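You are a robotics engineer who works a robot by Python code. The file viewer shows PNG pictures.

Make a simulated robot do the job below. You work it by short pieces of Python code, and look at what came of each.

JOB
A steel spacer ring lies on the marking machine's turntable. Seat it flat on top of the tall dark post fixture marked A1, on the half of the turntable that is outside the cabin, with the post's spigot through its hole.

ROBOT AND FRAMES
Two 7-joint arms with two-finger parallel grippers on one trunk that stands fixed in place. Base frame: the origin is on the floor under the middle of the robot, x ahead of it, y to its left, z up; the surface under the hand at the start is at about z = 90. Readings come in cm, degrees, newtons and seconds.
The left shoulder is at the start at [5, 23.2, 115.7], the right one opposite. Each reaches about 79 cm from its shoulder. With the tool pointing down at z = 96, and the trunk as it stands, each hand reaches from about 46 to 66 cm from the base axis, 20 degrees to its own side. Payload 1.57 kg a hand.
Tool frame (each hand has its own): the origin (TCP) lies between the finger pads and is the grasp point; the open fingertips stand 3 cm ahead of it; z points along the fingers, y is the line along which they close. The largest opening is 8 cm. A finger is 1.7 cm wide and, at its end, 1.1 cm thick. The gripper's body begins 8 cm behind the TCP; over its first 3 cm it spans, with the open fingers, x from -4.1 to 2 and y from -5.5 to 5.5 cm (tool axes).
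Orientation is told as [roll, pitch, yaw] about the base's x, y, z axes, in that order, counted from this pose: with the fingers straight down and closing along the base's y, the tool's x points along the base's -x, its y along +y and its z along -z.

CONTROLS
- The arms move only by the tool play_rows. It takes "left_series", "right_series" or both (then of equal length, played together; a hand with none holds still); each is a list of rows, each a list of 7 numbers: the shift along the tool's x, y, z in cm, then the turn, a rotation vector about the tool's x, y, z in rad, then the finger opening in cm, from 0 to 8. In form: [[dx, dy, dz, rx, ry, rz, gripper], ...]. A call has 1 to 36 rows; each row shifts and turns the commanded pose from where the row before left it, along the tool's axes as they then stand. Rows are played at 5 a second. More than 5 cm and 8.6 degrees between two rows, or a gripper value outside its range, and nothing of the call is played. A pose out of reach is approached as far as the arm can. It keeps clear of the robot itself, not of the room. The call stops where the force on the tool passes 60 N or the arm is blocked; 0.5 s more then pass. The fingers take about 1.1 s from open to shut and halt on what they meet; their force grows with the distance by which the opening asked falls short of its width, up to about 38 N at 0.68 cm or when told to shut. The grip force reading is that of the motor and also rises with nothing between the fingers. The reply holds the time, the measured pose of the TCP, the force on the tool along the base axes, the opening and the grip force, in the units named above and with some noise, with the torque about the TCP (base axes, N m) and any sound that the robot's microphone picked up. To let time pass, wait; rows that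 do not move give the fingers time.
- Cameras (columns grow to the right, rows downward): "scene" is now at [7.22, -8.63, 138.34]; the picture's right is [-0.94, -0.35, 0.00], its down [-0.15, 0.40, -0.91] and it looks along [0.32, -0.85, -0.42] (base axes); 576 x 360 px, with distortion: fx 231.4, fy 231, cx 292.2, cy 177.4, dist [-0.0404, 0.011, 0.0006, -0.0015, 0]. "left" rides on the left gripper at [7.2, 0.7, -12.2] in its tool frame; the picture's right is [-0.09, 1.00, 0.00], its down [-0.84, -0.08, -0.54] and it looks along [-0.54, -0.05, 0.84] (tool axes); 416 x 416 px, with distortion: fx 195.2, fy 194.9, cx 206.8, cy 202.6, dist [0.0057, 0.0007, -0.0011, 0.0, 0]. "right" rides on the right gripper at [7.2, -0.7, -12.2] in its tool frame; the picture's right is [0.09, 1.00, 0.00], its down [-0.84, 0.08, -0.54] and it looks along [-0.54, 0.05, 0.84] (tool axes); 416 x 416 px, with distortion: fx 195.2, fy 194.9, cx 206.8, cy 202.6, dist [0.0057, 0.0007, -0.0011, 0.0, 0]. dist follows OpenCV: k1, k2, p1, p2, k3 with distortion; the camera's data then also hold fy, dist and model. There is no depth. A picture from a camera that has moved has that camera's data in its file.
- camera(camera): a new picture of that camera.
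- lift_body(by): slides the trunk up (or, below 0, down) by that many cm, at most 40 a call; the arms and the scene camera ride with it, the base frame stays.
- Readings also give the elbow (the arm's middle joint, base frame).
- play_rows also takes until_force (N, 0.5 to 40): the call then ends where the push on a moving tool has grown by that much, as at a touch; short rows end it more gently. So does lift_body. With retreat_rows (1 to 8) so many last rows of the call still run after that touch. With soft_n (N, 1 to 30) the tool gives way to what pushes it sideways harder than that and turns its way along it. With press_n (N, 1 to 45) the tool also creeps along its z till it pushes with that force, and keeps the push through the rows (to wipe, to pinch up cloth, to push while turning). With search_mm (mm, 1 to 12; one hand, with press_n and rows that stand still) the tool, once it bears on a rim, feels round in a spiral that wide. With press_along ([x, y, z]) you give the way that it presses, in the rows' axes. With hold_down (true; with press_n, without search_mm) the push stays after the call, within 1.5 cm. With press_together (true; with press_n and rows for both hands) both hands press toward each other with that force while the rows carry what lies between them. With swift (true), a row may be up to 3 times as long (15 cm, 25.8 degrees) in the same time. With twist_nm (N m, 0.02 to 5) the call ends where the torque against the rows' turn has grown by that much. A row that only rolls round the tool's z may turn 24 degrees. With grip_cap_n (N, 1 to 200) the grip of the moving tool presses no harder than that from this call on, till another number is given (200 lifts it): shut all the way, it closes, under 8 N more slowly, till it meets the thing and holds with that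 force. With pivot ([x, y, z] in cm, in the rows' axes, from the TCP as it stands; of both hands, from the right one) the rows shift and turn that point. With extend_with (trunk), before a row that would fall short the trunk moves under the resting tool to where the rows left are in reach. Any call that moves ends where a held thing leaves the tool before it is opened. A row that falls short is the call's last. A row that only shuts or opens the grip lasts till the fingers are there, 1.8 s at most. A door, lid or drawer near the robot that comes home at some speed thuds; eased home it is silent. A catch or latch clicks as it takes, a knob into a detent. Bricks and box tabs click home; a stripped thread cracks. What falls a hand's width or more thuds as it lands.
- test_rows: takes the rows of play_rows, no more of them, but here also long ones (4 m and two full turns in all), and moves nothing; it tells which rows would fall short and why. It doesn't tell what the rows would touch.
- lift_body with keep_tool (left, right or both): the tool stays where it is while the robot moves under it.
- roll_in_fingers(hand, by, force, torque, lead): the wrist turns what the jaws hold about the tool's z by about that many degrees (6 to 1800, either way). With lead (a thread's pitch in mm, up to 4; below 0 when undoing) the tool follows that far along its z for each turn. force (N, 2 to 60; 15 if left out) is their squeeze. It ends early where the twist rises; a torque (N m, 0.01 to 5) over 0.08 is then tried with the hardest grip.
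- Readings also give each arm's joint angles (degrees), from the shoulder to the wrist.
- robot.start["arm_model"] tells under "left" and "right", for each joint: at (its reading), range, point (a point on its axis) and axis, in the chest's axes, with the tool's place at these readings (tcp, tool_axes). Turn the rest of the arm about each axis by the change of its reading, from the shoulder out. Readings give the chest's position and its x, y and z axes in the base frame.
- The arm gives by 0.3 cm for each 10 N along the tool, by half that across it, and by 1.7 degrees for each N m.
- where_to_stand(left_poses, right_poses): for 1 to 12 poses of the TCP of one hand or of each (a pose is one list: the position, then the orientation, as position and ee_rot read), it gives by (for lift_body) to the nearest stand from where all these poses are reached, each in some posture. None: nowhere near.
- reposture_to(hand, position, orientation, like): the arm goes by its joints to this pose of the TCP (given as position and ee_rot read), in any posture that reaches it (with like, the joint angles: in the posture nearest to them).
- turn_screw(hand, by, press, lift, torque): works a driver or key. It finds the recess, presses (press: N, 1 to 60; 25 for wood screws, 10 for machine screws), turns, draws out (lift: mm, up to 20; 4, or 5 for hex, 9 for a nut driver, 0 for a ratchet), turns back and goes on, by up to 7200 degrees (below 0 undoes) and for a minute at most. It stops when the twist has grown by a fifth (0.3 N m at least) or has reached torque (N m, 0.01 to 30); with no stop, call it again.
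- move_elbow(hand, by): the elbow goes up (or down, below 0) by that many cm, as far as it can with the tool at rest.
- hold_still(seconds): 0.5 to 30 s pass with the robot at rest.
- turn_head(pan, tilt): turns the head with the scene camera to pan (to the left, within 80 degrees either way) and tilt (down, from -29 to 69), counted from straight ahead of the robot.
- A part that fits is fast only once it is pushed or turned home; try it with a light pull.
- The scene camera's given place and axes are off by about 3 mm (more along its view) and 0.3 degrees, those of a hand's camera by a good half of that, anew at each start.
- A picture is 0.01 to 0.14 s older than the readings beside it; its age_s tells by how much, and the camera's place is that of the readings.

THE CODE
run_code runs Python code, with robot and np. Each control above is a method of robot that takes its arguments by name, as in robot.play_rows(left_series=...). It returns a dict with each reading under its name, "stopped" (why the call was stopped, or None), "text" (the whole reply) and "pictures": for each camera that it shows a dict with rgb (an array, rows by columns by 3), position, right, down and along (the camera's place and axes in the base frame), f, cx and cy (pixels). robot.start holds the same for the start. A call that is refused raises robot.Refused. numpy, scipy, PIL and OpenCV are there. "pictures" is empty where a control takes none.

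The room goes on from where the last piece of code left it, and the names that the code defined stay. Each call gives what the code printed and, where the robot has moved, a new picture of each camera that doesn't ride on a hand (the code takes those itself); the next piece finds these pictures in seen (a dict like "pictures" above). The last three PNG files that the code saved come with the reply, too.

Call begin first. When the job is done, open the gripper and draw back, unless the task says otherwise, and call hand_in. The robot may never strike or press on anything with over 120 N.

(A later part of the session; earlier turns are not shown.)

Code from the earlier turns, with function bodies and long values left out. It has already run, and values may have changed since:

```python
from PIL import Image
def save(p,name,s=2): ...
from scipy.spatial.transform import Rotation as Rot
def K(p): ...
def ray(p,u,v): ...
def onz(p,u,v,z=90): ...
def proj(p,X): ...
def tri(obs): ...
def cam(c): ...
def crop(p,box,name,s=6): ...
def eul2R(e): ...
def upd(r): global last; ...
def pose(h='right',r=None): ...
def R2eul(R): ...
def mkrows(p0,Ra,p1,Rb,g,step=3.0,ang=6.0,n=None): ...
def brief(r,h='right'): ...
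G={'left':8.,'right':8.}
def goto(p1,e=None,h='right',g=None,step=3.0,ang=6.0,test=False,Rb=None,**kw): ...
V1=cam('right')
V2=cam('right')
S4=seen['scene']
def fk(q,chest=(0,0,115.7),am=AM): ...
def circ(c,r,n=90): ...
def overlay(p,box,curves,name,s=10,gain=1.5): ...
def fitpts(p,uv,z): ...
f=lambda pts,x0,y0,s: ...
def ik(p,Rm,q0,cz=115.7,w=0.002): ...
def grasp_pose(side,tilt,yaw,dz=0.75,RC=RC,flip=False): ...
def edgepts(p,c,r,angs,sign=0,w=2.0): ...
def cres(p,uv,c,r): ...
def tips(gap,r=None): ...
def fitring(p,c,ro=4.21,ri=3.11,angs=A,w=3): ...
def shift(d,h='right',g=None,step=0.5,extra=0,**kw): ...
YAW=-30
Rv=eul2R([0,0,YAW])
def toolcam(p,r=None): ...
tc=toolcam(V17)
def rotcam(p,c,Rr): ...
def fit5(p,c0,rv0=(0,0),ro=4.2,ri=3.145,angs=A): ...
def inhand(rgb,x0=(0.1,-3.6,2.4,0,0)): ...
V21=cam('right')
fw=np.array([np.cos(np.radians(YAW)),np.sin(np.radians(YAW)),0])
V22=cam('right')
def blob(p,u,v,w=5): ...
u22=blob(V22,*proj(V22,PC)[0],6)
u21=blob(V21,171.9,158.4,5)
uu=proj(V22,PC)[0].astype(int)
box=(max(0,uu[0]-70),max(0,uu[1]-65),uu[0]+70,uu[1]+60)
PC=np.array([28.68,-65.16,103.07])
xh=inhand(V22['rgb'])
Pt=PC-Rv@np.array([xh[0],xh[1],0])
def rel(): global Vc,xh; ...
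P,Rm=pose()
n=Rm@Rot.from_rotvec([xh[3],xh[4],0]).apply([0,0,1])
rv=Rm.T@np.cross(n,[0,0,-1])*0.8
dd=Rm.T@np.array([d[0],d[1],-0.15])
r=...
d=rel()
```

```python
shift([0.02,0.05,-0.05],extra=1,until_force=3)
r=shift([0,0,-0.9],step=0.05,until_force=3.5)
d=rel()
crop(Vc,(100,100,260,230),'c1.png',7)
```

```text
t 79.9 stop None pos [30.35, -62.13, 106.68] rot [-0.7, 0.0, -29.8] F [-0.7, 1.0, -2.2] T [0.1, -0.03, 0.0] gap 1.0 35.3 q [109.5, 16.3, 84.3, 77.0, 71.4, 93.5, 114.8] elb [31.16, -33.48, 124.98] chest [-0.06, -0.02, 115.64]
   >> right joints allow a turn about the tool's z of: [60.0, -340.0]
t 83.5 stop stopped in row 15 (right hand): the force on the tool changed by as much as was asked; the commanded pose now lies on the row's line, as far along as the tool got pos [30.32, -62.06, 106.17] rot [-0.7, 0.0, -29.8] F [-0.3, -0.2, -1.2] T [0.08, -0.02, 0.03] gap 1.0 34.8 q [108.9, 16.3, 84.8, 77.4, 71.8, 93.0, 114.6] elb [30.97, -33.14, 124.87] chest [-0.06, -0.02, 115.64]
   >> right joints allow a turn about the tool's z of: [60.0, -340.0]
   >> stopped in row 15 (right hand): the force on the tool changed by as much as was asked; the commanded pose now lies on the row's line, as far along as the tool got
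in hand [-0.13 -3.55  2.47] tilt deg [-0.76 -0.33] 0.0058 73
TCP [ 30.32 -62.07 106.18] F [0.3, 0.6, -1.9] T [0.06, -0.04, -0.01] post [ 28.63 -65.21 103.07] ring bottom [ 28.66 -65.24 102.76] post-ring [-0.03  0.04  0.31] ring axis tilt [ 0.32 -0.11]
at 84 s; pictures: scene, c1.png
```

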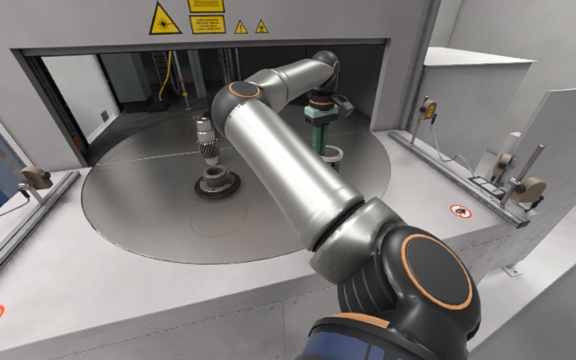

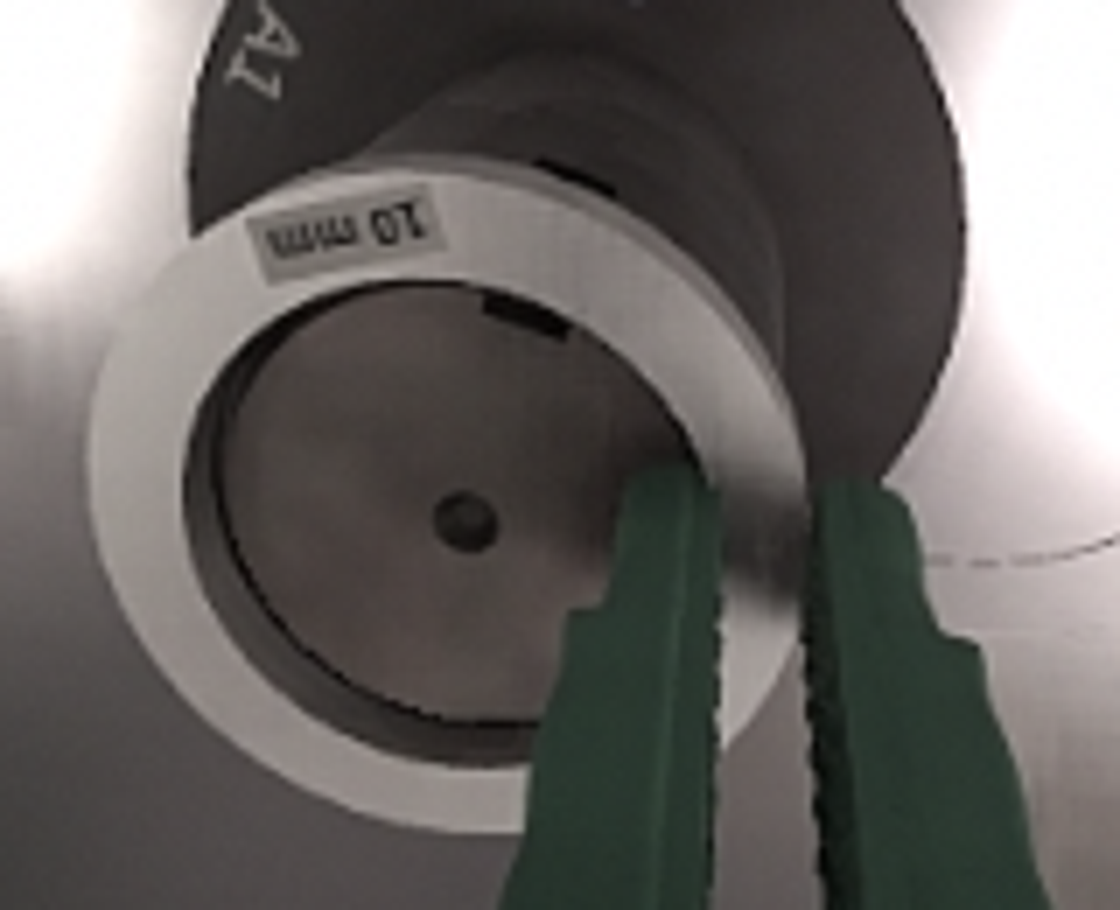

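```python
r=shift([0,0,-0.3],step=0.04,extra=4,until_force=7)
d=rel()
```

```text
t 86.6 stop stopped in row 10 (right hand): the force on the tool changed by as much as was asked; the commanded pose now lies on the row's line, as far along as the tool got pos [30.29, -62.01, 106.16] rot [-0.8, 0.0, -29.9] F [-0.2, 0.3, 0.4] T [0.04, -0.01, 0.01] gap 1.0 34.6 q [108.9, 16.2, 84.8, 77.7, 71.9, 92.9, 114.5] elb [31.36, -33.17, 125.09] chest [-0.07, -0.0, 115.64]
   >> right joints allow a turn about the tool's z of: [60.0, -340.0]
   >> stopped in row 10 (right hand): the force on the tool changed by as much as was asked; the commanded pose now lies on the row's line, as far along as the tool got
in hand [-0.14 -3.55  2.47] tilt deg [-0.82 -0.47] 0.0059 72
TCP [ 30.29 -62.01 106.16] F [-0.4, -0.3, 0.2] T [0.04, -0.04, 0.01] post [ 28.62 -65.2  103.07] ring bottom [ 28.62 -65.19 102.73] post-ring [-0.01 -0.01  0.34] ring axis tilt [ 0.33 -0.17]
at 87 s; pictures: scene
```

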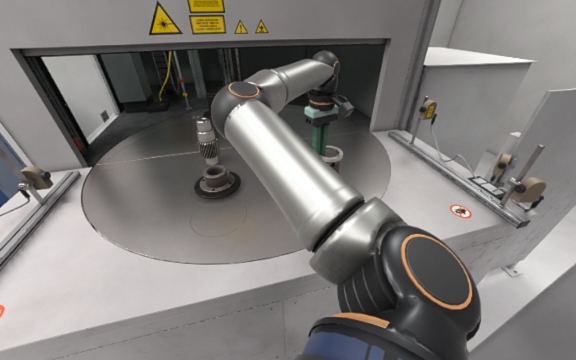

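```python
shift([0,0,0.03])
r=upd(robot.play_rows(right_series=[[0,0,0,0,0,0,2.2]]*4));G['right']=2.2;brief(r)
Va=cam('right');crop(Va,(100,100,260,230),'c1.png',6)
shift([0,0,4],step=0.6)
Vb=cam('right');crop(Vb,(100,80,260,210),'c2.png',6)
x,e,n=fit5(Vb,[28.65,-65.2,103.1]);print(x[:3],np.degrees(x[3:]),e,n)
```

```text
t 87.5 stop None pos [30.3, -62.01, 106.16] rot [-0.6, 0.2, -29.7] F [0.4, -0.4, -1.0] T [0.02, -0.02, -0.01] gap 1.0 34.5 q [108.9, 16.2, 84.7, 77.6, 71.8, 93.0, 114.5] elb [31.36, -33.17, 125.09] chest [-0.07, -0.01, 115.64]
   >> right joints allow a turn about the tool's z of: [60.0, -340.0]
t 88.7 stop None pos [30.29, -62.02, 106.17] rot [-0.6, 0.2, -29.7] F [0.2, 0.0, -0.2] T [0.0, -0.01, -0.02] gap 2.16 0.1 q [108.9, 16.2, 84.8, 77.5, 71.8, 93.0, 114.6] elb [31.33, -33.16, 124.62] chest [-0.07, -0.0, 115.64]
   >> right joints allow a turn about the tool's z of: [60.0, -340.0]
t 90.6 stop None pos [30.36, -62.02, 110.1] rot [-0.8, 0.2, -29.7] F [-0.2, 0.6, 0.6] T [0.01, -0.03, -0.03] gap 2.16 0.0 q [112.6, 16.8, 80.9, 73.5, 69.3, 97.4, 116.2] elb [30.4, -33.42, 126.38] chest [-0.07, -0.0, 115.64]
   >> right joints allow a turn about the tool's z of: [50.0, -340.0]
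[ 28.68 -65.11 103.18] [-0.15  0.26] 0.009330841882265073 81
at 91 s; pictures: scene, c1.png, c2.png
```

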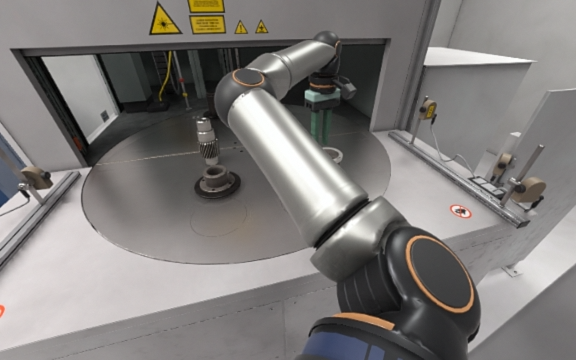

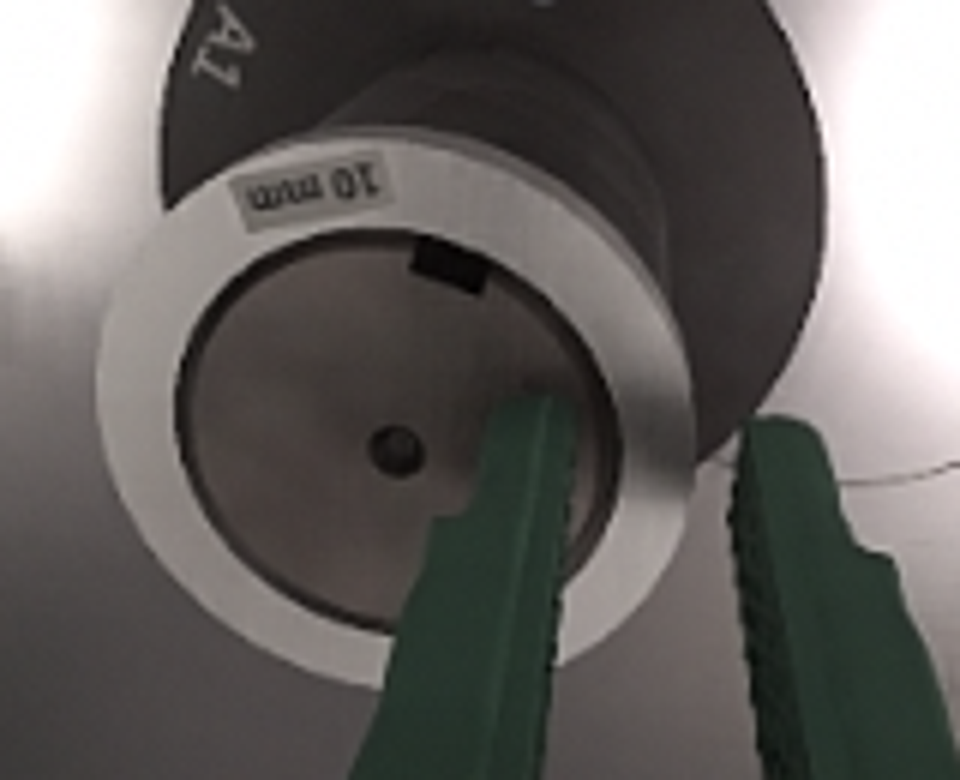

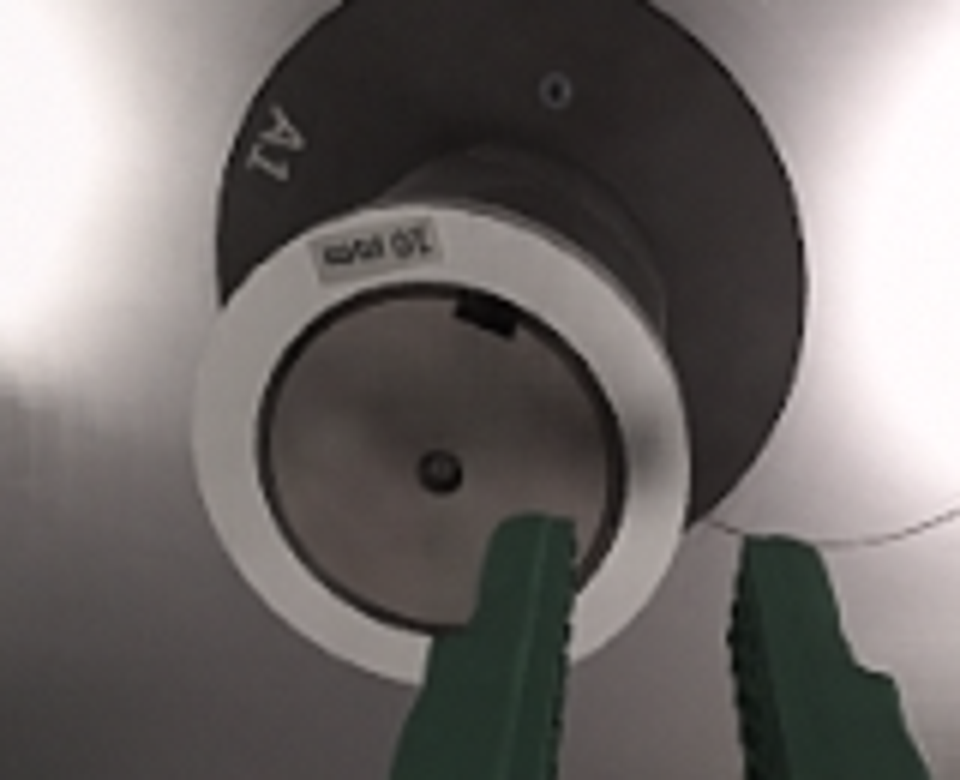

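```python
goto([30.3,-60,117],Rb=Rv,step=2,g=8)
goto([36,-48,117],[0,-20,-55],step=2,ang=4)
upd(robot.hold_still(seconds=2))
Vd=cam('right');Sd=cam('scene')
uu=proj(Vd,PC)[0].astype(int);print(uu)
crop(Vd,(max(0,uu[0]-55),max(0,uu[1]-70),uu[0]+75,uu[1]+40),'c1.png',8)
x,e,n=fit5(Vd,[28.68,-65.15,103.15]);print(x[:3],np.degrees(x[3:]),e,n)
a=np.hstack([S4['rgb'][135:210,295:360],Sd['rgb'][135:210,295:360]])
Image.fromarray(a).resize((1300,750),Image.BICUBIC).save('c2.png')
```

```text
t 91.8 stop None pos [30.27, -60.11, 117.12] rot [-0.3, -0.1, -29.8] F [0.0, 0.6, -0.4] T [0.01, 0.01, -0.01] gap 7.99 0.0 q [121.9, 14.3, 77.9, 69.3, 61.7, 102.8, 119.5] elb [28.65, -32.44, 130.86] chest [-0.06, -0.01, 115.59]
   >> right joints allow a turn about the tool's z of: [50.0, -330.0]
t 93.8 stop None pos [36.05, -47.9, 116.91] rot [0.4, -20.1, -55.4] F [-0.4, -0.3, -0.2] T [-0.03, 0.03, -0.01] gap 7.99 0.1 q [112.4, -19.5, 72.1, 103.7, 74.2, 91.8, 145.4] elb [30.97, -15.32, 127.06] chest [-0.08, -0.02, 115.63]
   >> right joints allow a turn about the tool's z of: [30.0, -110.0]
[ 99 158]
[ 28.71 -65.13 103.04] [-0.18  0.04] 0.013839290726272324 87
at 96 s; pictures: scene, c1.png, c2.png
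```

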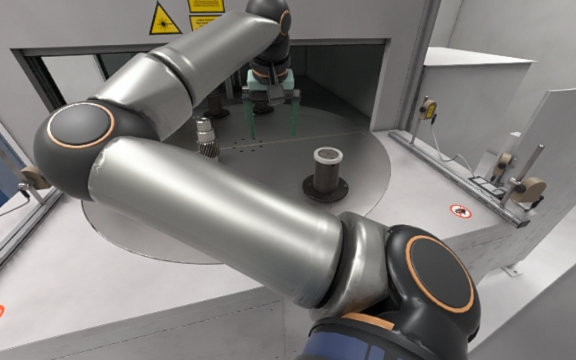

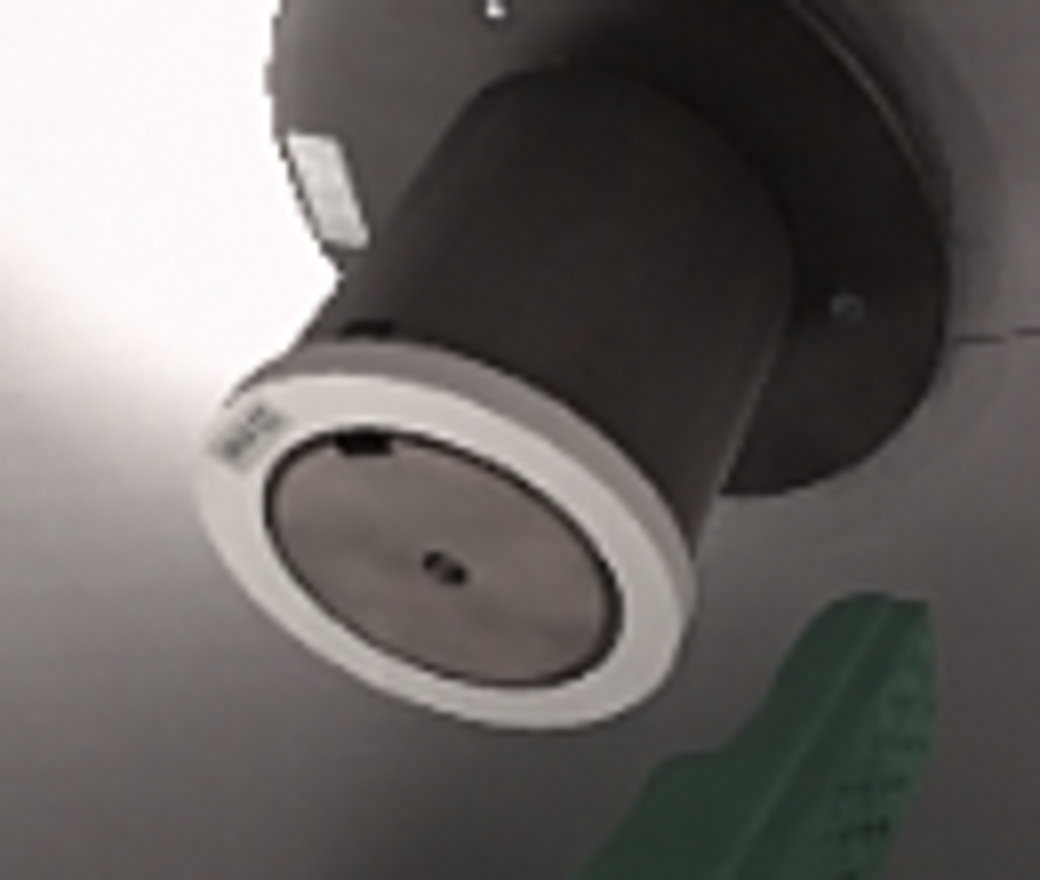

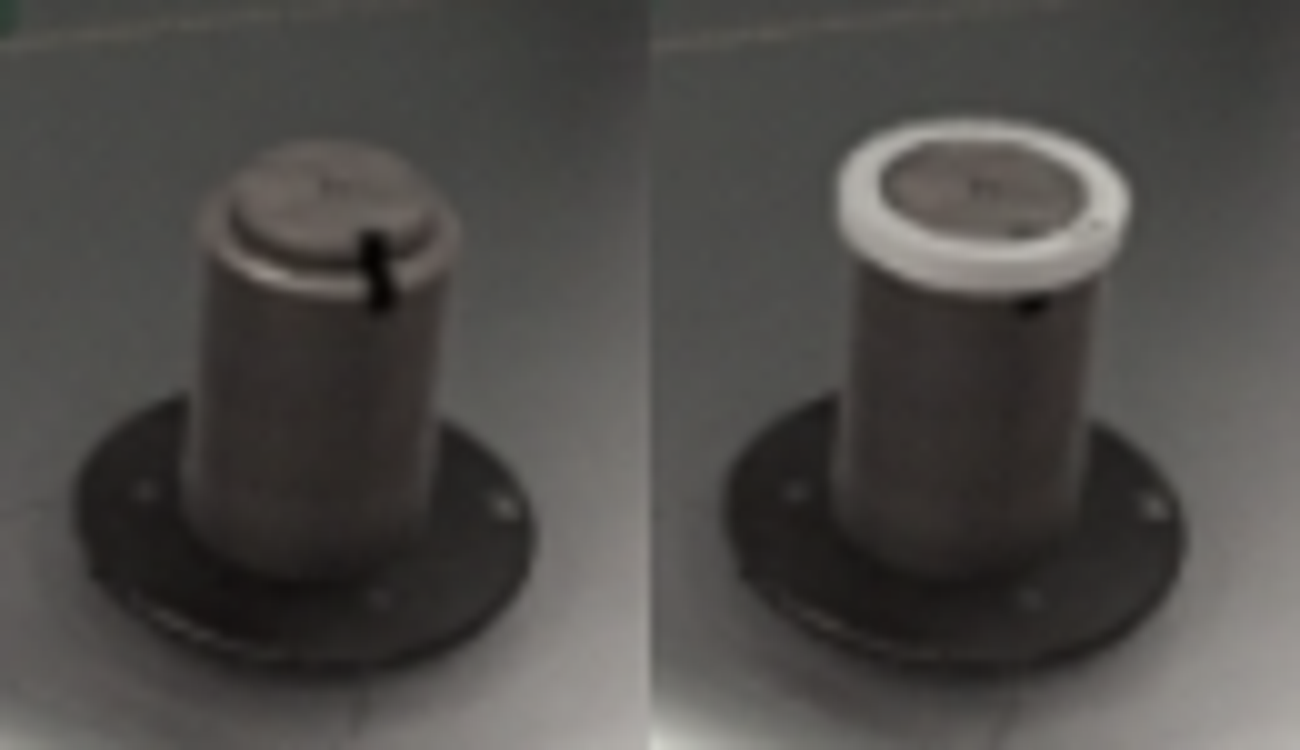

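Request:
hand_in()

```text
Handed in.
```

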